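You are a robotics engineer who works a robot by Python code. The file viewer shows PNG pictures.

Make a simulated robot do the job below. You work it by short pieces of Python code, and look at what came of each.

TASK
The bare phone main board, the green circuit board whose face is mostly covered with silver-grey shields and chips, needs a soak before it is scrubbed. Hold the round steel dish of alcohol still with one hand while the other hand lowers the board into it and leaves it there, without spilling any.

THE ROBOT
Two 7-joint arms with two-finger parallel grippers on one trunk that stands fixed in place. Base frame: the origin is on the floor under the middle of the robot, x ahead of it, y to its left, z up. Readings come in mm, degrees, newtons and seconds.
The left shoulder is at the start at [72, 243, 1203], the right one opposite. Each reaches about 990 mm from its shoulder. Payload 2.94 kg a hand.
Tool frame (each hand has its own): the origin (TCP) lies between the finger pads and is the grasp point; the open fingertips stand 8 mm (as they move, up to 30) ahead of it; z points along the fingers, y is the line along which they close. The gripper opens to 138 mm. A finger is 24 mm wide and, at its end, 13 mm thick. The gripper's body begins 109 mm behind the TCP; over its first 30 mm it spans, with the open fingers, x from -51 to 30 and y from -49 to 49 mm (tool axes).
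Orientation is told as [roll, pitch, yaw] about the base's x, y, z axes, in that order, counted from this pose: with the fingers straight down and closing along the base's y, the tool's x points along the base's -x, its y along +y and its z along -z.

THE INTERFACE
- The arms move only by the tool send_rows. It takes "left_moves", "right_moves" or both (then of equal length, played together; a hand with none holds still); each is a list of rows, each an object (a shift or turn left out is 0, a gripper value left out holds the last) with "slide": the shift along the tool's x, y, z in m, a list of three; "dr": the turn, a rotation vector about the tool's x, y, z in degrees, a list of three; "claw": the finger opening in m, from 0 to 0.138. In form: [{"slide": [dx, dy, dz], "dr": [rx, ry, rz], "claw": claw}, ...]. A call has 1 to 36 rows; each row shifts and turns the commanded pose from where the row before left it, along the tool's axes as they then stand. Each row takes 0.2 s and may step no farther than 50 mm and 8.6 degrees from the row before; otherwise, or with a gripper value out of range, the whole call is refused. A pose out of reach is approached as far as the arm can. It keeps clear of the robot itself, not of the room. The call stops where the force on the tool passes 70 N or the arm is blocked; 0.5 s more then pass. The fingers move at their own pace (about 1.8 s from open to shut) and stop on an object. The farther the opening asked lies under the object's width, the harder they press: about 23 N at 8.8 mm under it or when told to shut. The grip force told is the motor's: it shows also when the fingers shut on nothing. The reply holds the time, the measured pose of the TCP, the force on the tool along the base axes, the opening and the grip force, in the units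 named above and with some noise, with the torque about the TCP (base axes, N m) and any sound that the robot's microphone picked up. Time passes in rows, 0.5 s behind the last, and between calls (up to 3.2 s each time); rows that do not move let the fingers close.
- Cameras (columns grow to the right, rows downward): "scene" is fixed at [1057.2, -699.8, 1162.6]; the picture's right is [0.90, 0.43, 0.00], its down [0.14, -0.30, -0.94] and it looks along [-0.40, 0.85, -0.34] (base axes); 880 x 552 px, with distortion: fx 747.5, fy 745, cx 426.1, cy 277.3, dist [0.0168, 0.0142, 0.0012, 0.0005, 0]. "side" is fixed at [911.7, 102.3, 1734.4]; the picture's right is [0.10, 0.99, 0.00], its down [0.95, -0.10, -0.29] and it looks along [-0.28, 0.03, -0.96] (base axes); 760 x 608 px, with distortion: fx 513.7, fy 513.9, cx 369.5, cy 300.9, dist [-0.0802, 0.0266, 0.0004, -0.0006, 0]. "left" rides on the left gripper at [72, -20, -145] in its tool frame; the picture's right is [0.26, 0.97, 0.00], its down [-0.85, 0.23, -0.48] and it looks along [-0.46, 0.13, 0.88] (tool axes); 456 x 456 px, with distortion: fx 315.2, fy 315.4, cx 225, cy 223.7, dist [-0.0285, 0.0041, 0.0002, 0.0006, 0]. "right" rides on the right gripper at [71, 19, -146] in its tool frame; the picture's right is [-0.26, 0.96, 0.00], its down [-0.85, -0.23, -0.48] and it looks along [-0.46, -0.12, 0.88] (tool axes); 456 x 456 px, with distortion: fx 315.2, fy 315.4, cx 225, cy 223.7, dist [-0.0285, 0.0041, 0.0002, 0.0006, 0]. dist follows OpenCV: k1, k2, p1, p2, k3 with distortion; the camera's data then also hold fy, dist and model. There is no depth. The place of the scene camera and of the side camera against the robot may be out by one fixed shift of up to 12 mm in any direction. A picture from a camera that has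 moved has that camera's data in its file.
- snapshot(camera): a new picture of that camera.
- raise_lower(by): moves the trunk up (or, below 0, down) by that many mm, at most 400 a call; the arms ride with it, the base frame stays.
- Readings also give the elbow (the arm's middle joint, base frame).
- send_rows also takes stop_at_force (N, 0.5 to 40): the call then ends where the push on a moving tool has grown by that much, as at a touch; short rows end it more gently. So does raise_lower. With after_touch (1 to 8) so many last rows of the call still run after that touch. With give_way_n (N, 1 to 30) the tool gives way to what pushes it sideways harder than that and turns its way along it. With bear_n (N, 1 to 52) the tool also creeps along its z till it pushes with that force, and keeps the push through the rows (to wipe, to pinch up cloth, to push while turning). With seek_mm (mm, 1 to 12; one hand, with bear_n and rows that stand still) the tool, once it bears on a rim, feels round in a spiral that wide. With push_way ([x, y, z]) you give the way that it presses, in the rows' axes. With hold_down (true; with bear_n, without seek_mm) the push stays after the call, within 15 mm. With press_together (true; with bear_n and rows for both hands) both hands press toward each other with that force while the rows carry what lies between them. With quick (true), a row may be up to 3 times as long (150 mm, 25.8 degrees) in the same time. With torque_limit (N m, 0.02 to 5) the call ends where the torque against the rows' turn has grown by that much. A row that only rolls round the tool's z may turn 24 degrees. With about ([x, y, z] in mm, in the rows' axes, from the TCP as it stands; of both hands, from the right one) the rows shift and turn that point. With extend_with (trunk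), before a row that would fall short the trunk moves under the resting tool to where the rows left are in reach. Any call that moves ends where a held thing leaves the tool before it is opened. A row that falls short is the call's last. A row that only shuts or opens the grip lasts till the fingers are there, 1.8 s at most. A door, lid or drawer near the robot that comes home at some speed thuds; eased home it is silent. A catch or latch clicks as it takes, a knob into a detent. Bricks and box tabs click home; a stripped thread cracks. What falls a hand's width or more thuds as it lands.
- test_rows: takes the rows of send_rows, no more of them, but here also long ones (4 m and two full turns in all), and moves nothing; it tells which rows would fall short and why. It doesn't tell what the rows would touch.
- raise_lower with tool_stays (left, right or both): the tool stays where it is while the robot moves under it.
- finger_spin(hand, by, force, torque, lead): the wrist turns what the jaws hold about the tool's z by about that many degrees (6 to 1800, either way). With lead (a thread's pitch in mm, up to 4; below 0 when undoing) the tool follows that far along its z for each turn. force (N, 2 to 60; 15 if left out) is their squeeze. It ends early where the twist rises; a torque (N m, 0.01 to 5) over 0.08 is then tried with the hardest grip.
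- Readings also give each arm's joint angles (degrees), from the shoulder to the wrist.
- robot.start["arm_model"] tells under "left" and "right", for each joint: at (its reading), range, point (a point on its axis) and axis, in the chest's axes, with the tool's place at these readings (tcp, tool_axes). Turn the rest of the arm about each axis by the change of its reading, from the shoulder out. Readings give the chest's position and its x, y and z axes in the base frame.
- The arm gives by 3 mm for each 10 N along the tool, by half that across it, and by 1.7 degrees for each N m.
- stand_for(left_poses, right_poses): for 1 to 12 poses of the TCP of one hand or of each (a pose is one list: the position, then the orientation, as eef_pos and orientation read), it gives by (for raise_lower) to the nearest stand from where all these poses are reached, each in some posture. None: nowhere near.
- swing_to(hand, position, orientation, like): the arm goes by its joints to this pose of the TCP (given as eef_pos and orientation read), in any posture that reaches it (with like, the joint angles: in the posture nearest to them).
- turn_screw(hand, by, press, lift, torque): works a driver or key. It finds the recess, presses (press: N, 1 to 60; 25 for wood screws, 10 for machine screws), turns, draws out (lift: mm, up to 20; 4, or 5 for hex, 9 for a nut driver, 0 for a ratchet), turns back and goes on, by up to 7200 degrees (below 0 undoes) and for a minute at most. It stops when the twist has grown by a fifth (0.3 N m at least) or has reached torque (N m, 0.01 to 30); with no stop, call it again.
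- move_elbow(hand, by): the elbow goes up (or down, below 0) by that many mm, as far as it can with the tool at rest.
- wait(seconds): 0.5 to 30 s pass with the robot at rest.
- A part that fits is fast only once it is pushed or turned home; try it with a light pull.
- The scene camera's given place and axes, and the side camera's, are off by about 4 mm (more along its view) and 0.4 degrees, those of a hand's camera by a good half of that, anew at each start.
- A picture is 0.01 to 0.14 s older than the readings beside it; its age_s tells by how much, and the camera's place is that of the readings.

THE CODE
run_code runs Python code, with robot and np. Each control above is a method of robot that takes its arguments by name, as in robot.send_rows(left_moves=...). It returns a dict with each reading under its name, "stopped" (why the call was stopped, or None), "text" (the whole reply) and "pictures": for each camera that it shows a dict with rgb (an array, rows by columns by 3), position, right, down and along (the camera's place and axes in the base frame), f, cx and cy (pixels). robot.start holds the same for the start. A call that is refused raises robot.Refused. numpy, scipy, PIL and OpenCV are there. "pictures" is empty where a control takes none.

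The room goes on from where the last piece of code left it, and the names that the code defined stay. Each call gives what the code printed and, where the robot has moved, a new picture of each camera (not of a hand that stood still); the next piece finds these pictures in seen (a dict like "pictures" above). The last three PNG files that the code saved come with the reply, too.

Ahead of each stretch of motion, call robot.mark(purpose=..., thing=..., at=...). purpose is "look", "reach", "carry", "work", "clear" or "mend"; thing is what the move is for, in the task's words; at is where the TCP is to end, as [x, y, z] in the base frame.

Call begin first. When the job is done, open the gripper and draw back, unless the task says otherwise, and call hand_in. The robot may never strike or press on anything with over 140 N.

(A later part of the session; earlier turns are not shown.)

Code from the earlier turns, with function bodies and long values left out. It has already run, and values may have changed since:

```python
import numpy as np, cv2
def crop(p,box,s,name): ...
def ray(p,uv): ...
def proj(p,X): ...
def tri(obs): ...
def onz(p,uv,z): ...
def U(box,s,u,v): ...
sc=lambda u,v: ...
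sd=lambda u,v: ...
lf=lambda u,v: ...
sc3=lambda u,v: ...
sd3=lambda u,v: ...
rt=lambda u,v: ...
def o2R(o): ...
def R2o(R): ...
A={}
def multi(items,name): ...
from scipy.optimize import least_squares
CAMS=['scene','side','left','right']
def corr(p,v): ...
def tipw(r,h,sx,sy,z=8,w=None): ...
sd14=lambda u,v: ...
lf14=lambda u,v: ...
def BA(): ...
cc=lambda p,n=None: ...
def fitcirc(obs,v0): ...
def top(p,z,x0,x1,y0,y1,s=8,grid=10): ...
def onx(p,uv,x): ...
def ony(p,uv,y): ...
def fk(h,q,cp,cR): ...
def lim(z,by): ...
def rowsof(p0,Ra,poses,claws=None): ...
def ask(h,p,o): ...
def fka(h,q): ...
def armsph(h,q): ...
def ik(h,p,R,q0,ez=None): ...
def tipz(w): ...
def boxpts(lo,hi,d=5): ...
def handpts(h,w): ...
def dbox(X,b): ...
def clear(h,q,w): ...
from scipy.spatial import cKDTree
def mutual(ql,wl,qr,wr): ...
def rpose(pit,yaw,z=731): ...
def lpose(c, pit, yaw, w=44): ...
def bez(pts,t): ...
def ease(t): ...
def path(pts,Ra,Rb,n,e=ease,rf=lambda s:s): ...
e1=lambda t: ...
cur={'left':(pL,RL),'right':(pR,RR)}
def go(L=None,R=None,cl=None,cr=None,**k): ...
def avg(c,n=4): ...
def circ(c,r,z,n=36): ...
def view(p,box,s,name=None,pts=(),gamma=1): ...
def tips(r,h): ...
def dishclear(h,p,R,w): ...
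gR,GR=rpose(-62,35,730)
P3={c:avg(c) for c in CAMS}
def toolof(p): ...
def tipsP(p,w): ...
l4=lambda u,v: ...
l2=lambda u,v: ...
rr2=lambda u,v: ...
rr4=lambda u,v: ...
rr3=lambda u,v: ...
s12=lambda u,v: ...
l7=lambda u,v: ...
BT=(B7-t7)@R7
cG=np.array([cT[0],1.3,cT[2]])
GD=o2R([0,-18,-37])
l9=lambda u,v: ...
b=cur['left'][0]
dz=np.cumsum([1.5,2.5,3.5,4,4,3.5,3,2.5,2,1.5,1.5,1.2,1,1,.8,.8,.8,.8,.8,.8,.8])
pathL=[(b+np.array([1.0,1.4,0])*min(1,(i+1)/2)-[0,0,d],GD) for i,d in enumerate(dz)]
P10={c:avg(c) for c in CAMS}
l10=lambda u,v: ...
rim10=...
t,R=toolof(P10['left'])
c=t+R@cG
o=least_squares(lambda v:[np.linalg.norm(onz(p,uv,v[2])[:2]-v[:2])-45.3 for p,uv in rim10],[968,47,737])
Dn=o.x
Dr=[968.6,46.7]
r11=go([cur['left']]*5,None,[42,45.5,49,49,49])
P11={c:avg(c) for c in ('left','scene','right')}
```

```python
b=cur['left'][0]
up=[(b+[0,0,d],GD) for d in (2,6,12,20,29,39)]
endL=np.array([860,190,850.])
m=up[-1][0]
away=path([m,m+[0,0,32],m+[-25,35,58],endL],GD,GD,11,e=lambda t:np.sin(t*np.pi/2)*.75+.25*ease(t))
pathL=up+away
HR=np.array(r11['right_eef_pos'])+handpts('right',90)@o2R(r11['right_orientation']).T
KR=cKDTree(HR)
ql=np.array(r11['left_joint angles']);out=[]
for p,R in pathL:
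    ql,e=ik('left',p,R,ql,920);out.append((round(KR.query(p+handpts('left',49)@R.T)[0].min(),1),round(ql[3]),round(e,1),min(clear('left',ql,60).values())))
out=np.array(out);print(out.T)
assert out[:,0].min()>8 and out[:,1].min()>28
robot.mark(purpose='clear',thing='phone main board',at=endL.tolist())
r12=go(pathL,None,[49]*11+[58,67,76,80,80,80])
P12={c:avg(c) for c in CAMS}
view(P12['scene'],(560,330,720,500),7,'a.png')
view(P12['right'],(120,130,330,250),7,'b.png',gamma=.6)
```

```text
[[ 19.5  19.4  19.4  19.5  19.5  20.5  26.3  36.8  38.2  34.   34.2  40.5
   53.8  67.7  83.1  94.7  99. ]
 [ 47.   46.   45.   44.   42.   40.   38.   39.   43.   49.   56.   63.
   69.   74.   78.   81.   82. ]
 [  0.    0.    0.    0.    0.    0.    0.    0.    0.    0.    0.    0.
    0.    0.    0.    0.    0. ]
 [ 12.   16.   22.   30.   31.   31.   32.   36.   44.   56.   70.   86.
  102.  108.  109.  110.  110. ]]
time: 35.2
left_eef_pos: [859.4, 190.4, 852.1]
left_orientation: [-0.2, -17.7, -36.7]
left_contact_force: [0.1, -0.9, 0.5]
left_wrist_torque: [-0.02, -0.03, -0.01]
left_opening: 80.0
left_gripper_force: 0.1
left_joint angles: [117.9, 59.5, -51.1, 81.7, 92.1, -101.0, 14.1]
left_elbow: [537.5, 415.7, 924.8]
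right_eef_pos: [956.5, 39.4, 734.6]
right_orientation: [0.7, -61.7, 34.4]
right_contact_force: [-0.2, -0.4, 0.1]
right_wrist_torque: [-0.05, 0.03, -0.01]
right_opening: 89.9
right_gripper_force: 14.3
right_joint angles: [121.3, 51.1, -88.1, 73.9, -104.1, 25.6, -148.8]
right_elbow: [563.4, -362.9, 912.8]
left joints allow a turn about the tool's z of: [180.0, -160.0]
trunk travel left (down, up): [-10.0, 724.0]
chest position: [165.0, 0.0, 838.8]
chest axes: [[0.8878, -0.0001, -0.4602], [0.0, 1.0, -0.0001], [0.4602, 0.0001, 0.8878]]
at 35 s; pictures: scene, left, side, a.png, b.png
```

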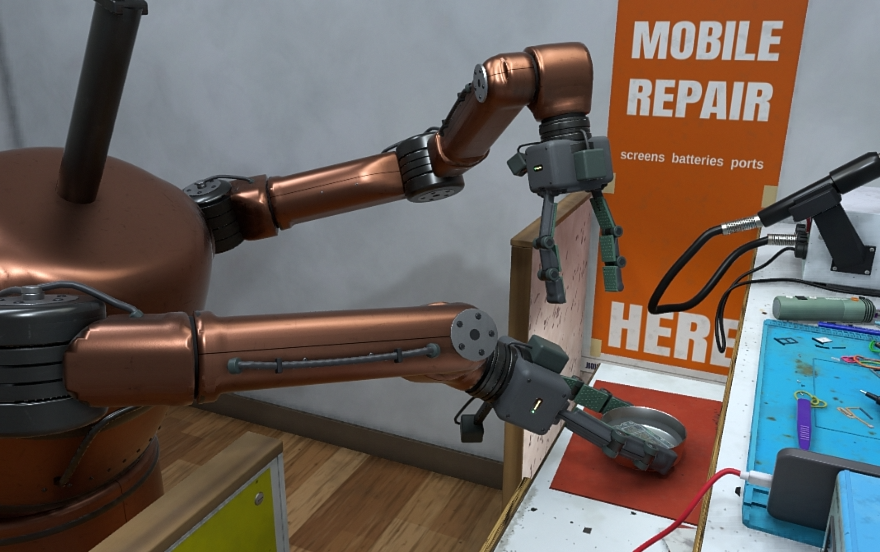

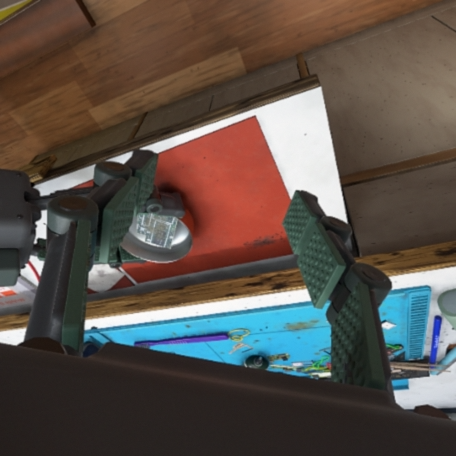

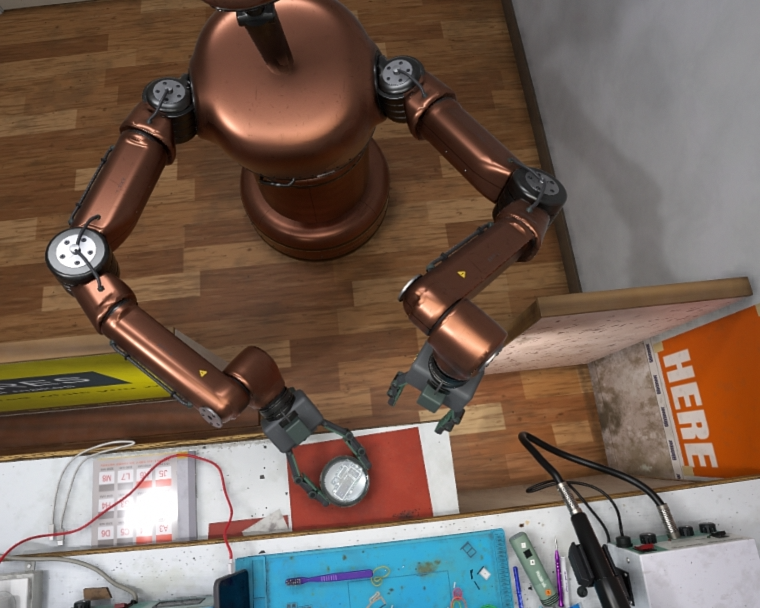

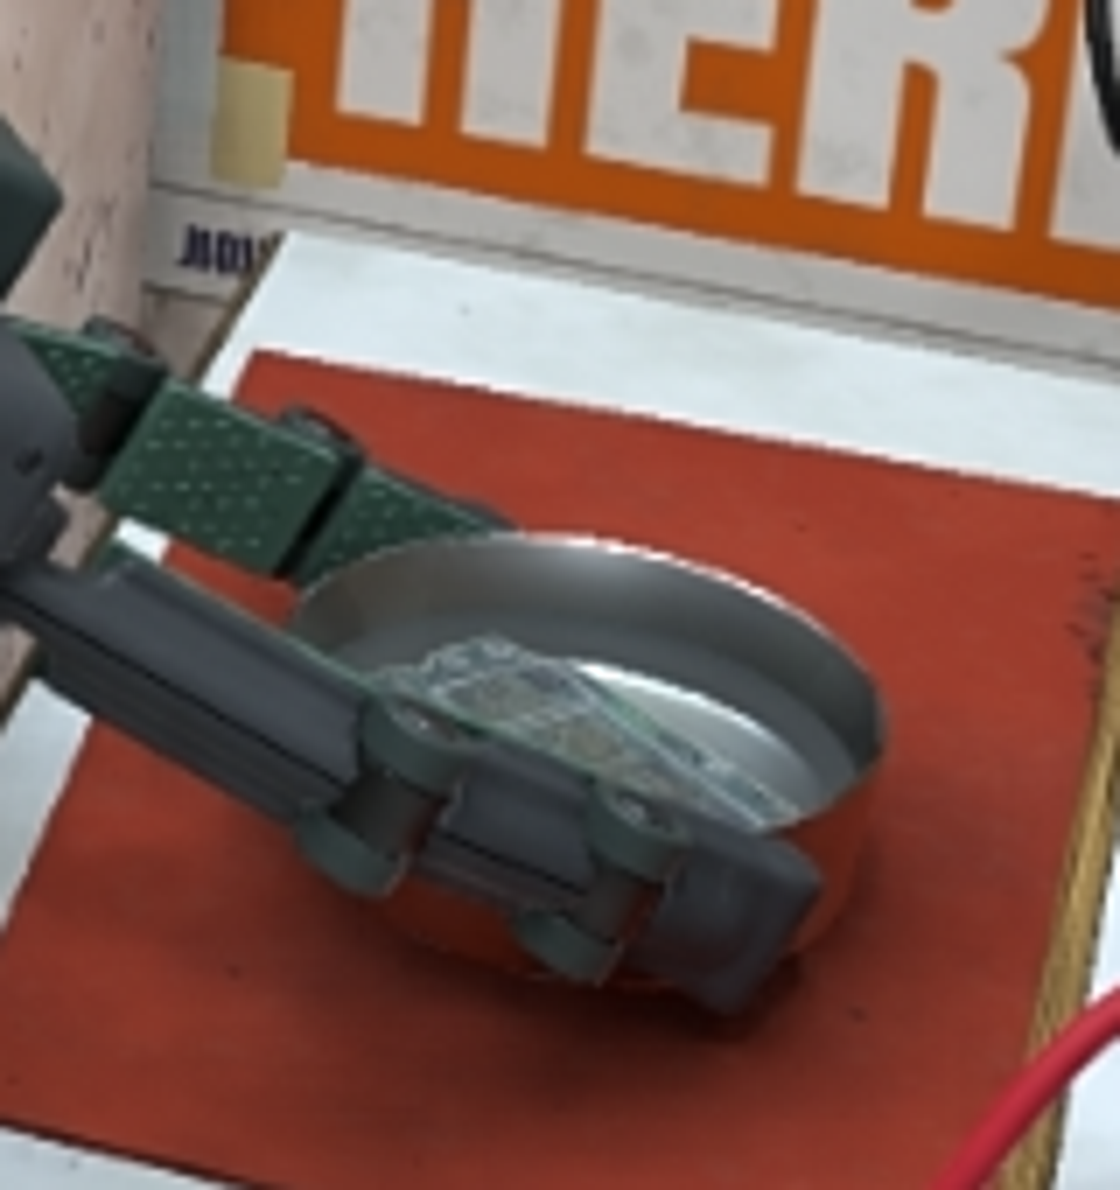

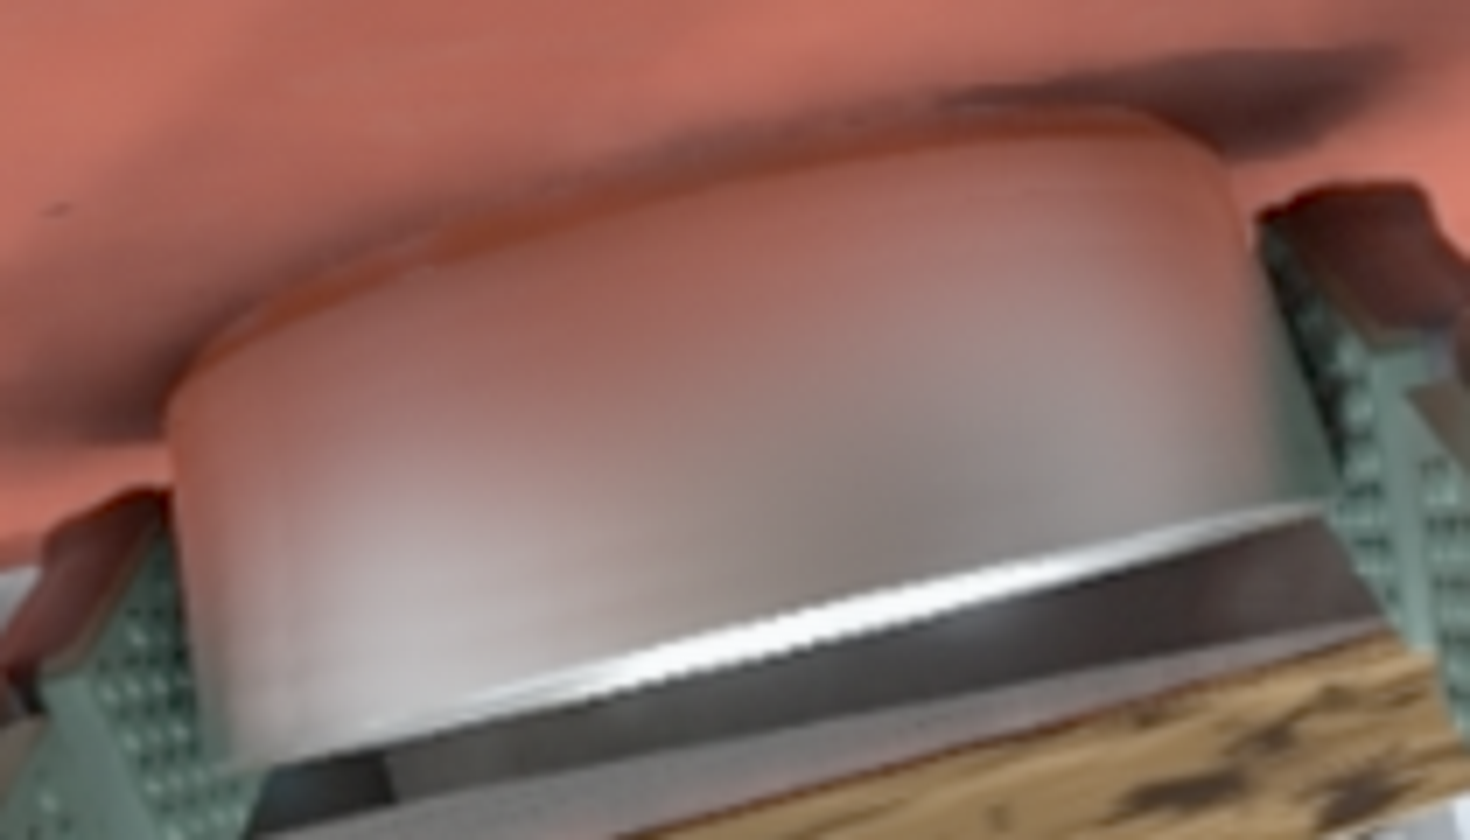

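```python
a=cur['right'][0]
endR=np.array([850,-15,845.]);RE=o2R([0,-50,27])
still=[(a+[0,0,-.5],GR)]*7
away=path([a,a+[-10,-7,55],a+[-55,-30,95],endR],GR,RE,12,rf=lambda s:max(0,(s-.2)/.8))
q=np.array(r12['right_joint angles']);out=[]
for p,R in away:
    q,e=ik('right',p,R,q,880);out.append((round(dishclear('right',p,R,112),1),clear('right',q,112)['partR'],clear('right',q,112)['bench'],mutual(r12['left_joint angles'],80,q,112)[0]))
out=np.array(out);print(out.T)
assert out.min()>7
robot.mark(purpose='clear',thing='steel dish',at=endR.tolist())
r13=go(None,still+away,None,[86,89,92,95,101,108,112]+[112]*12)
P13={c:avg(c) for c in CAMS}
multi([(A['scene'],(540,360,740,530),4),(P13['scene'],(540,360,740,530),4)],'a.png')
multi([(A['side'],(280,415,440,540),5),(P13['side'],(280,415,440,540),5)],'b.png')
view(P13['scene'],(590,395,700,485),11,'c.png')
```

```text
[[  9.5   9.6  11.7  23.4  38.9  55.6  72.7  89.4 104.6 116.3 124.2 127. ]
 [ 26.   29.   33.   40.   48.   55.   62.   65.   66.   67.   67.   67. ]
 [ 26.   25.   29.   36.   48.   65.   85.  104.  122.  136.  145.  148. ]
 [ 86.   81.   76.   72.   69.   65.   67.   70.   72.   75.   79.   81. ]]
time: 40.3
left_eef_pos: [859.4, 190.0, 852.3]
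left_orientation: [-0.2, -17.5, -36.9]
left_contact_force: [0.2, -0.2, -0.4]
left_wrist_torque: [0.01, 0.02, -0.01]
left_opening: 80.0
left_gripper_force: 0.1
left_joint angles: [118.0, 59.4, -51.1, 81.5, 92.2, -101.1, 14.0]
left_elbow: [535.6, 415.4, 925.8]
right_eef_pos: [849.8, -13.4, 844.1]
right_orientation: [0.4, -49.3, 26.6]
right_contact_force: [-0.1, 0.2, 0.5]
right_wrist_torque: [0.03, 0.02, 0.03]
right_opening: 111.7
right_gripper_force: 0.1
right_joint angles: [136.6, 62.5, -87.4, 90.3, -94.8, 52.1, -140.9]
right_elbow: [508.8, -411.2, 1006.5]
right joints allow a turn about the tool's z of: [310.0, -30.0]
trunk travel left (down, up): [-10.0, 724.0]
chest position: [164.9, -0.1, 838.9]
chest axes: [[0.8879, 0.0, -0.46], [0.0, 1.0, 0.0], [0.46, 0.0, 0.8879]]
at 40 s; pictures: scene, right, side, a.png, b.png, c.png
```

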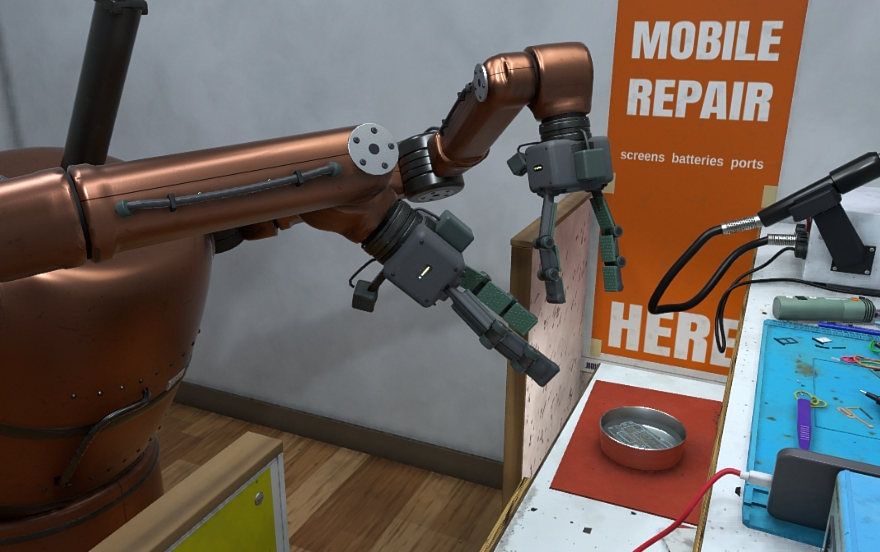

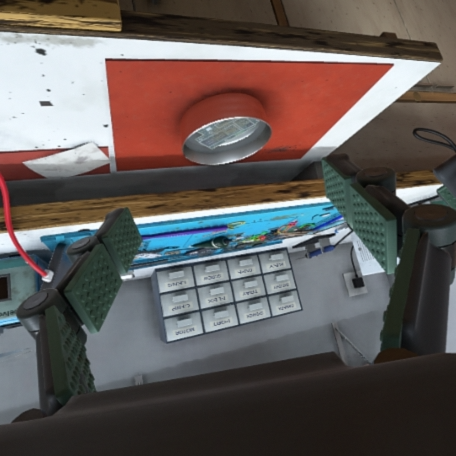

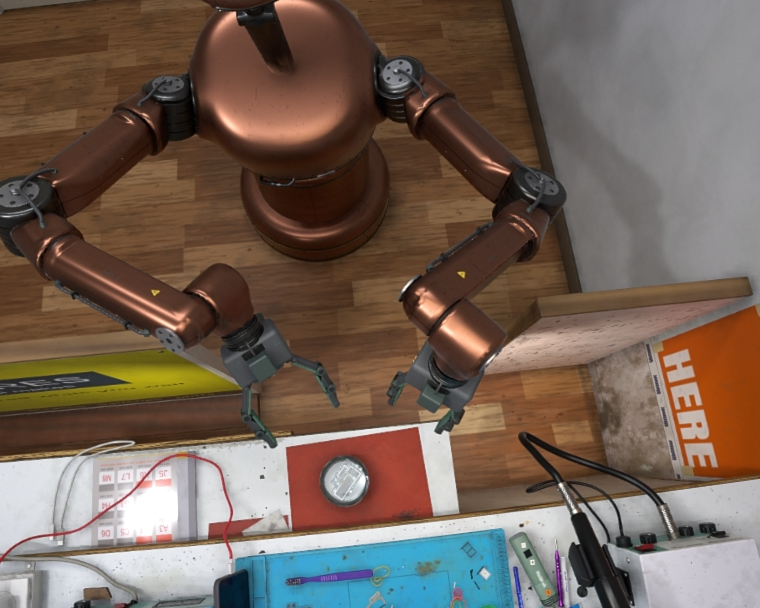

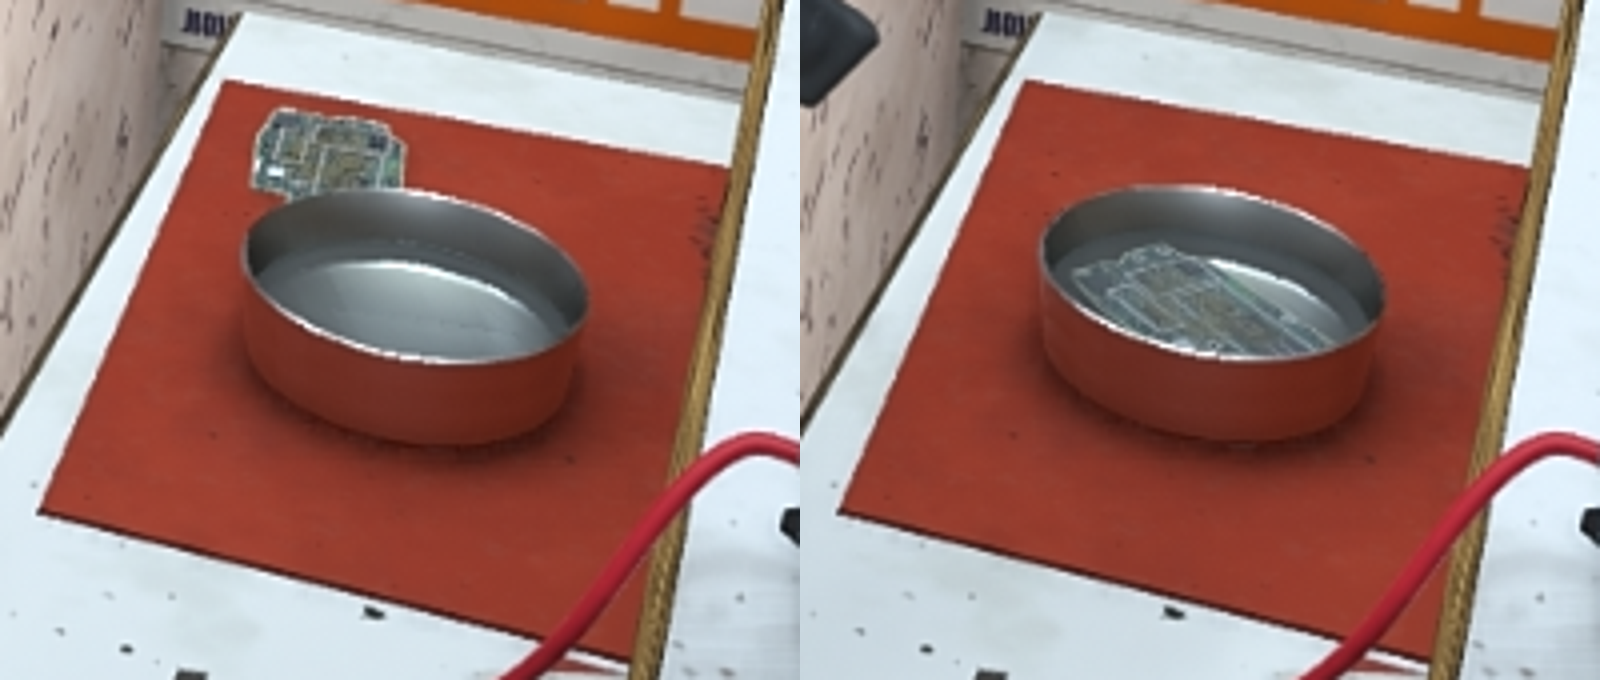

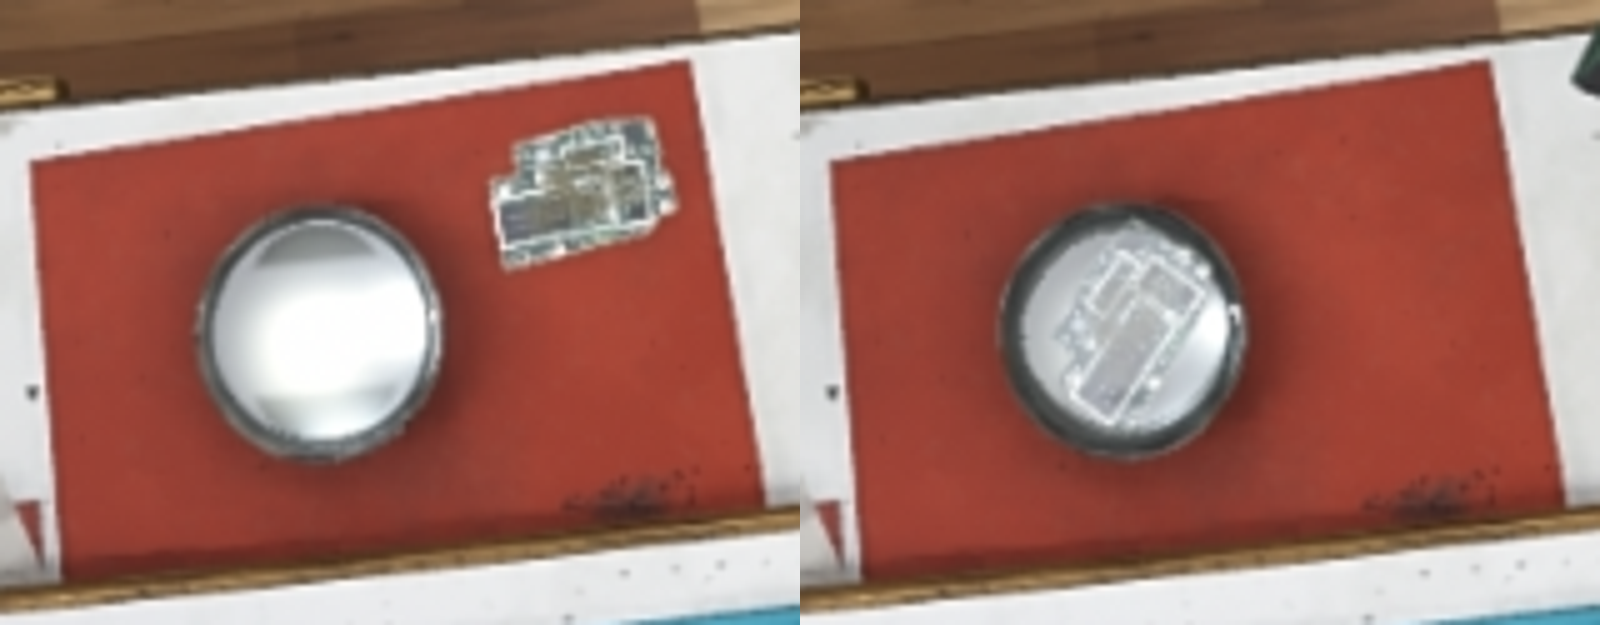

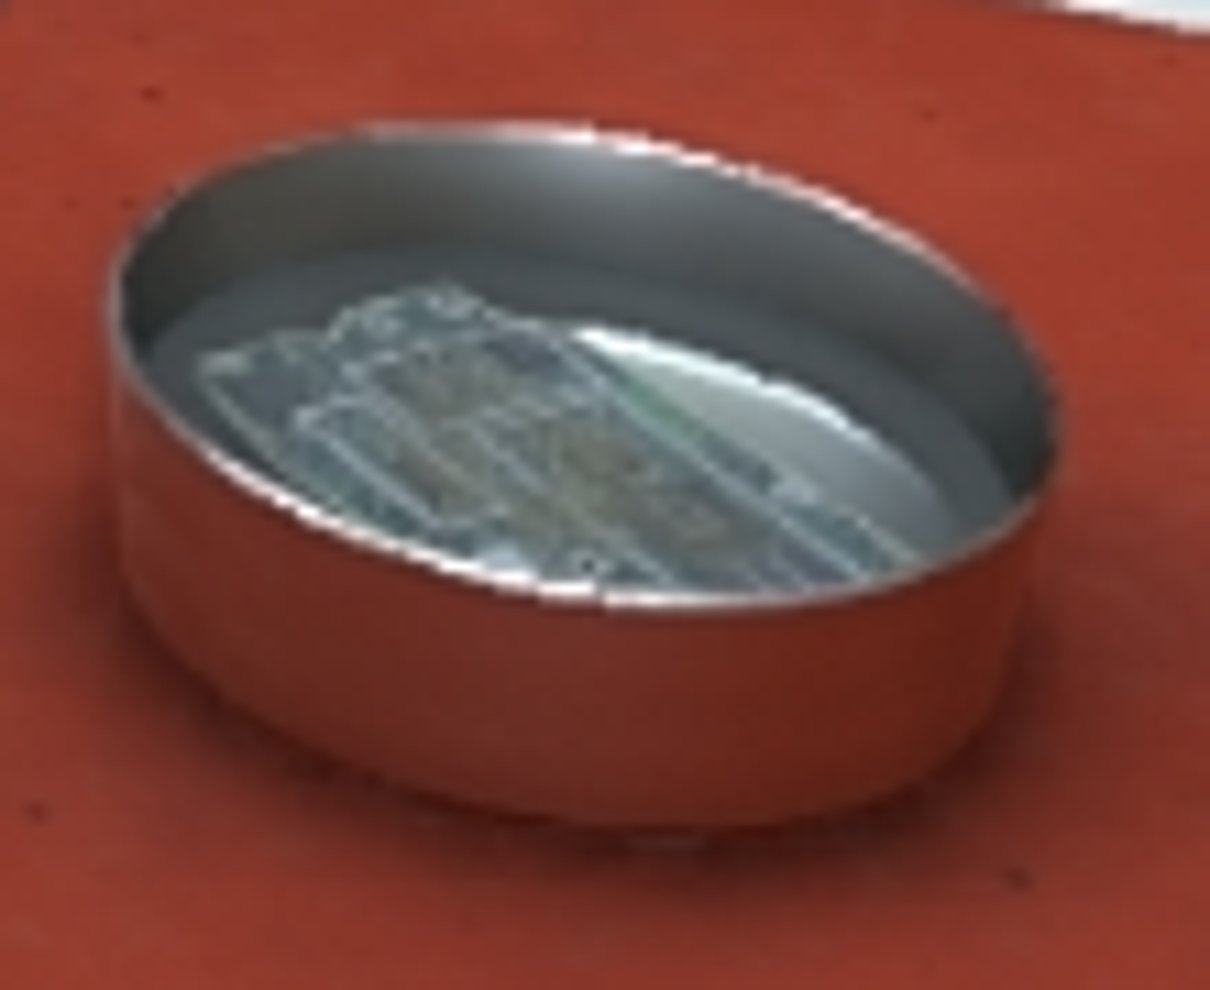

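Request:
hand_in()

```text
Handed in.
```

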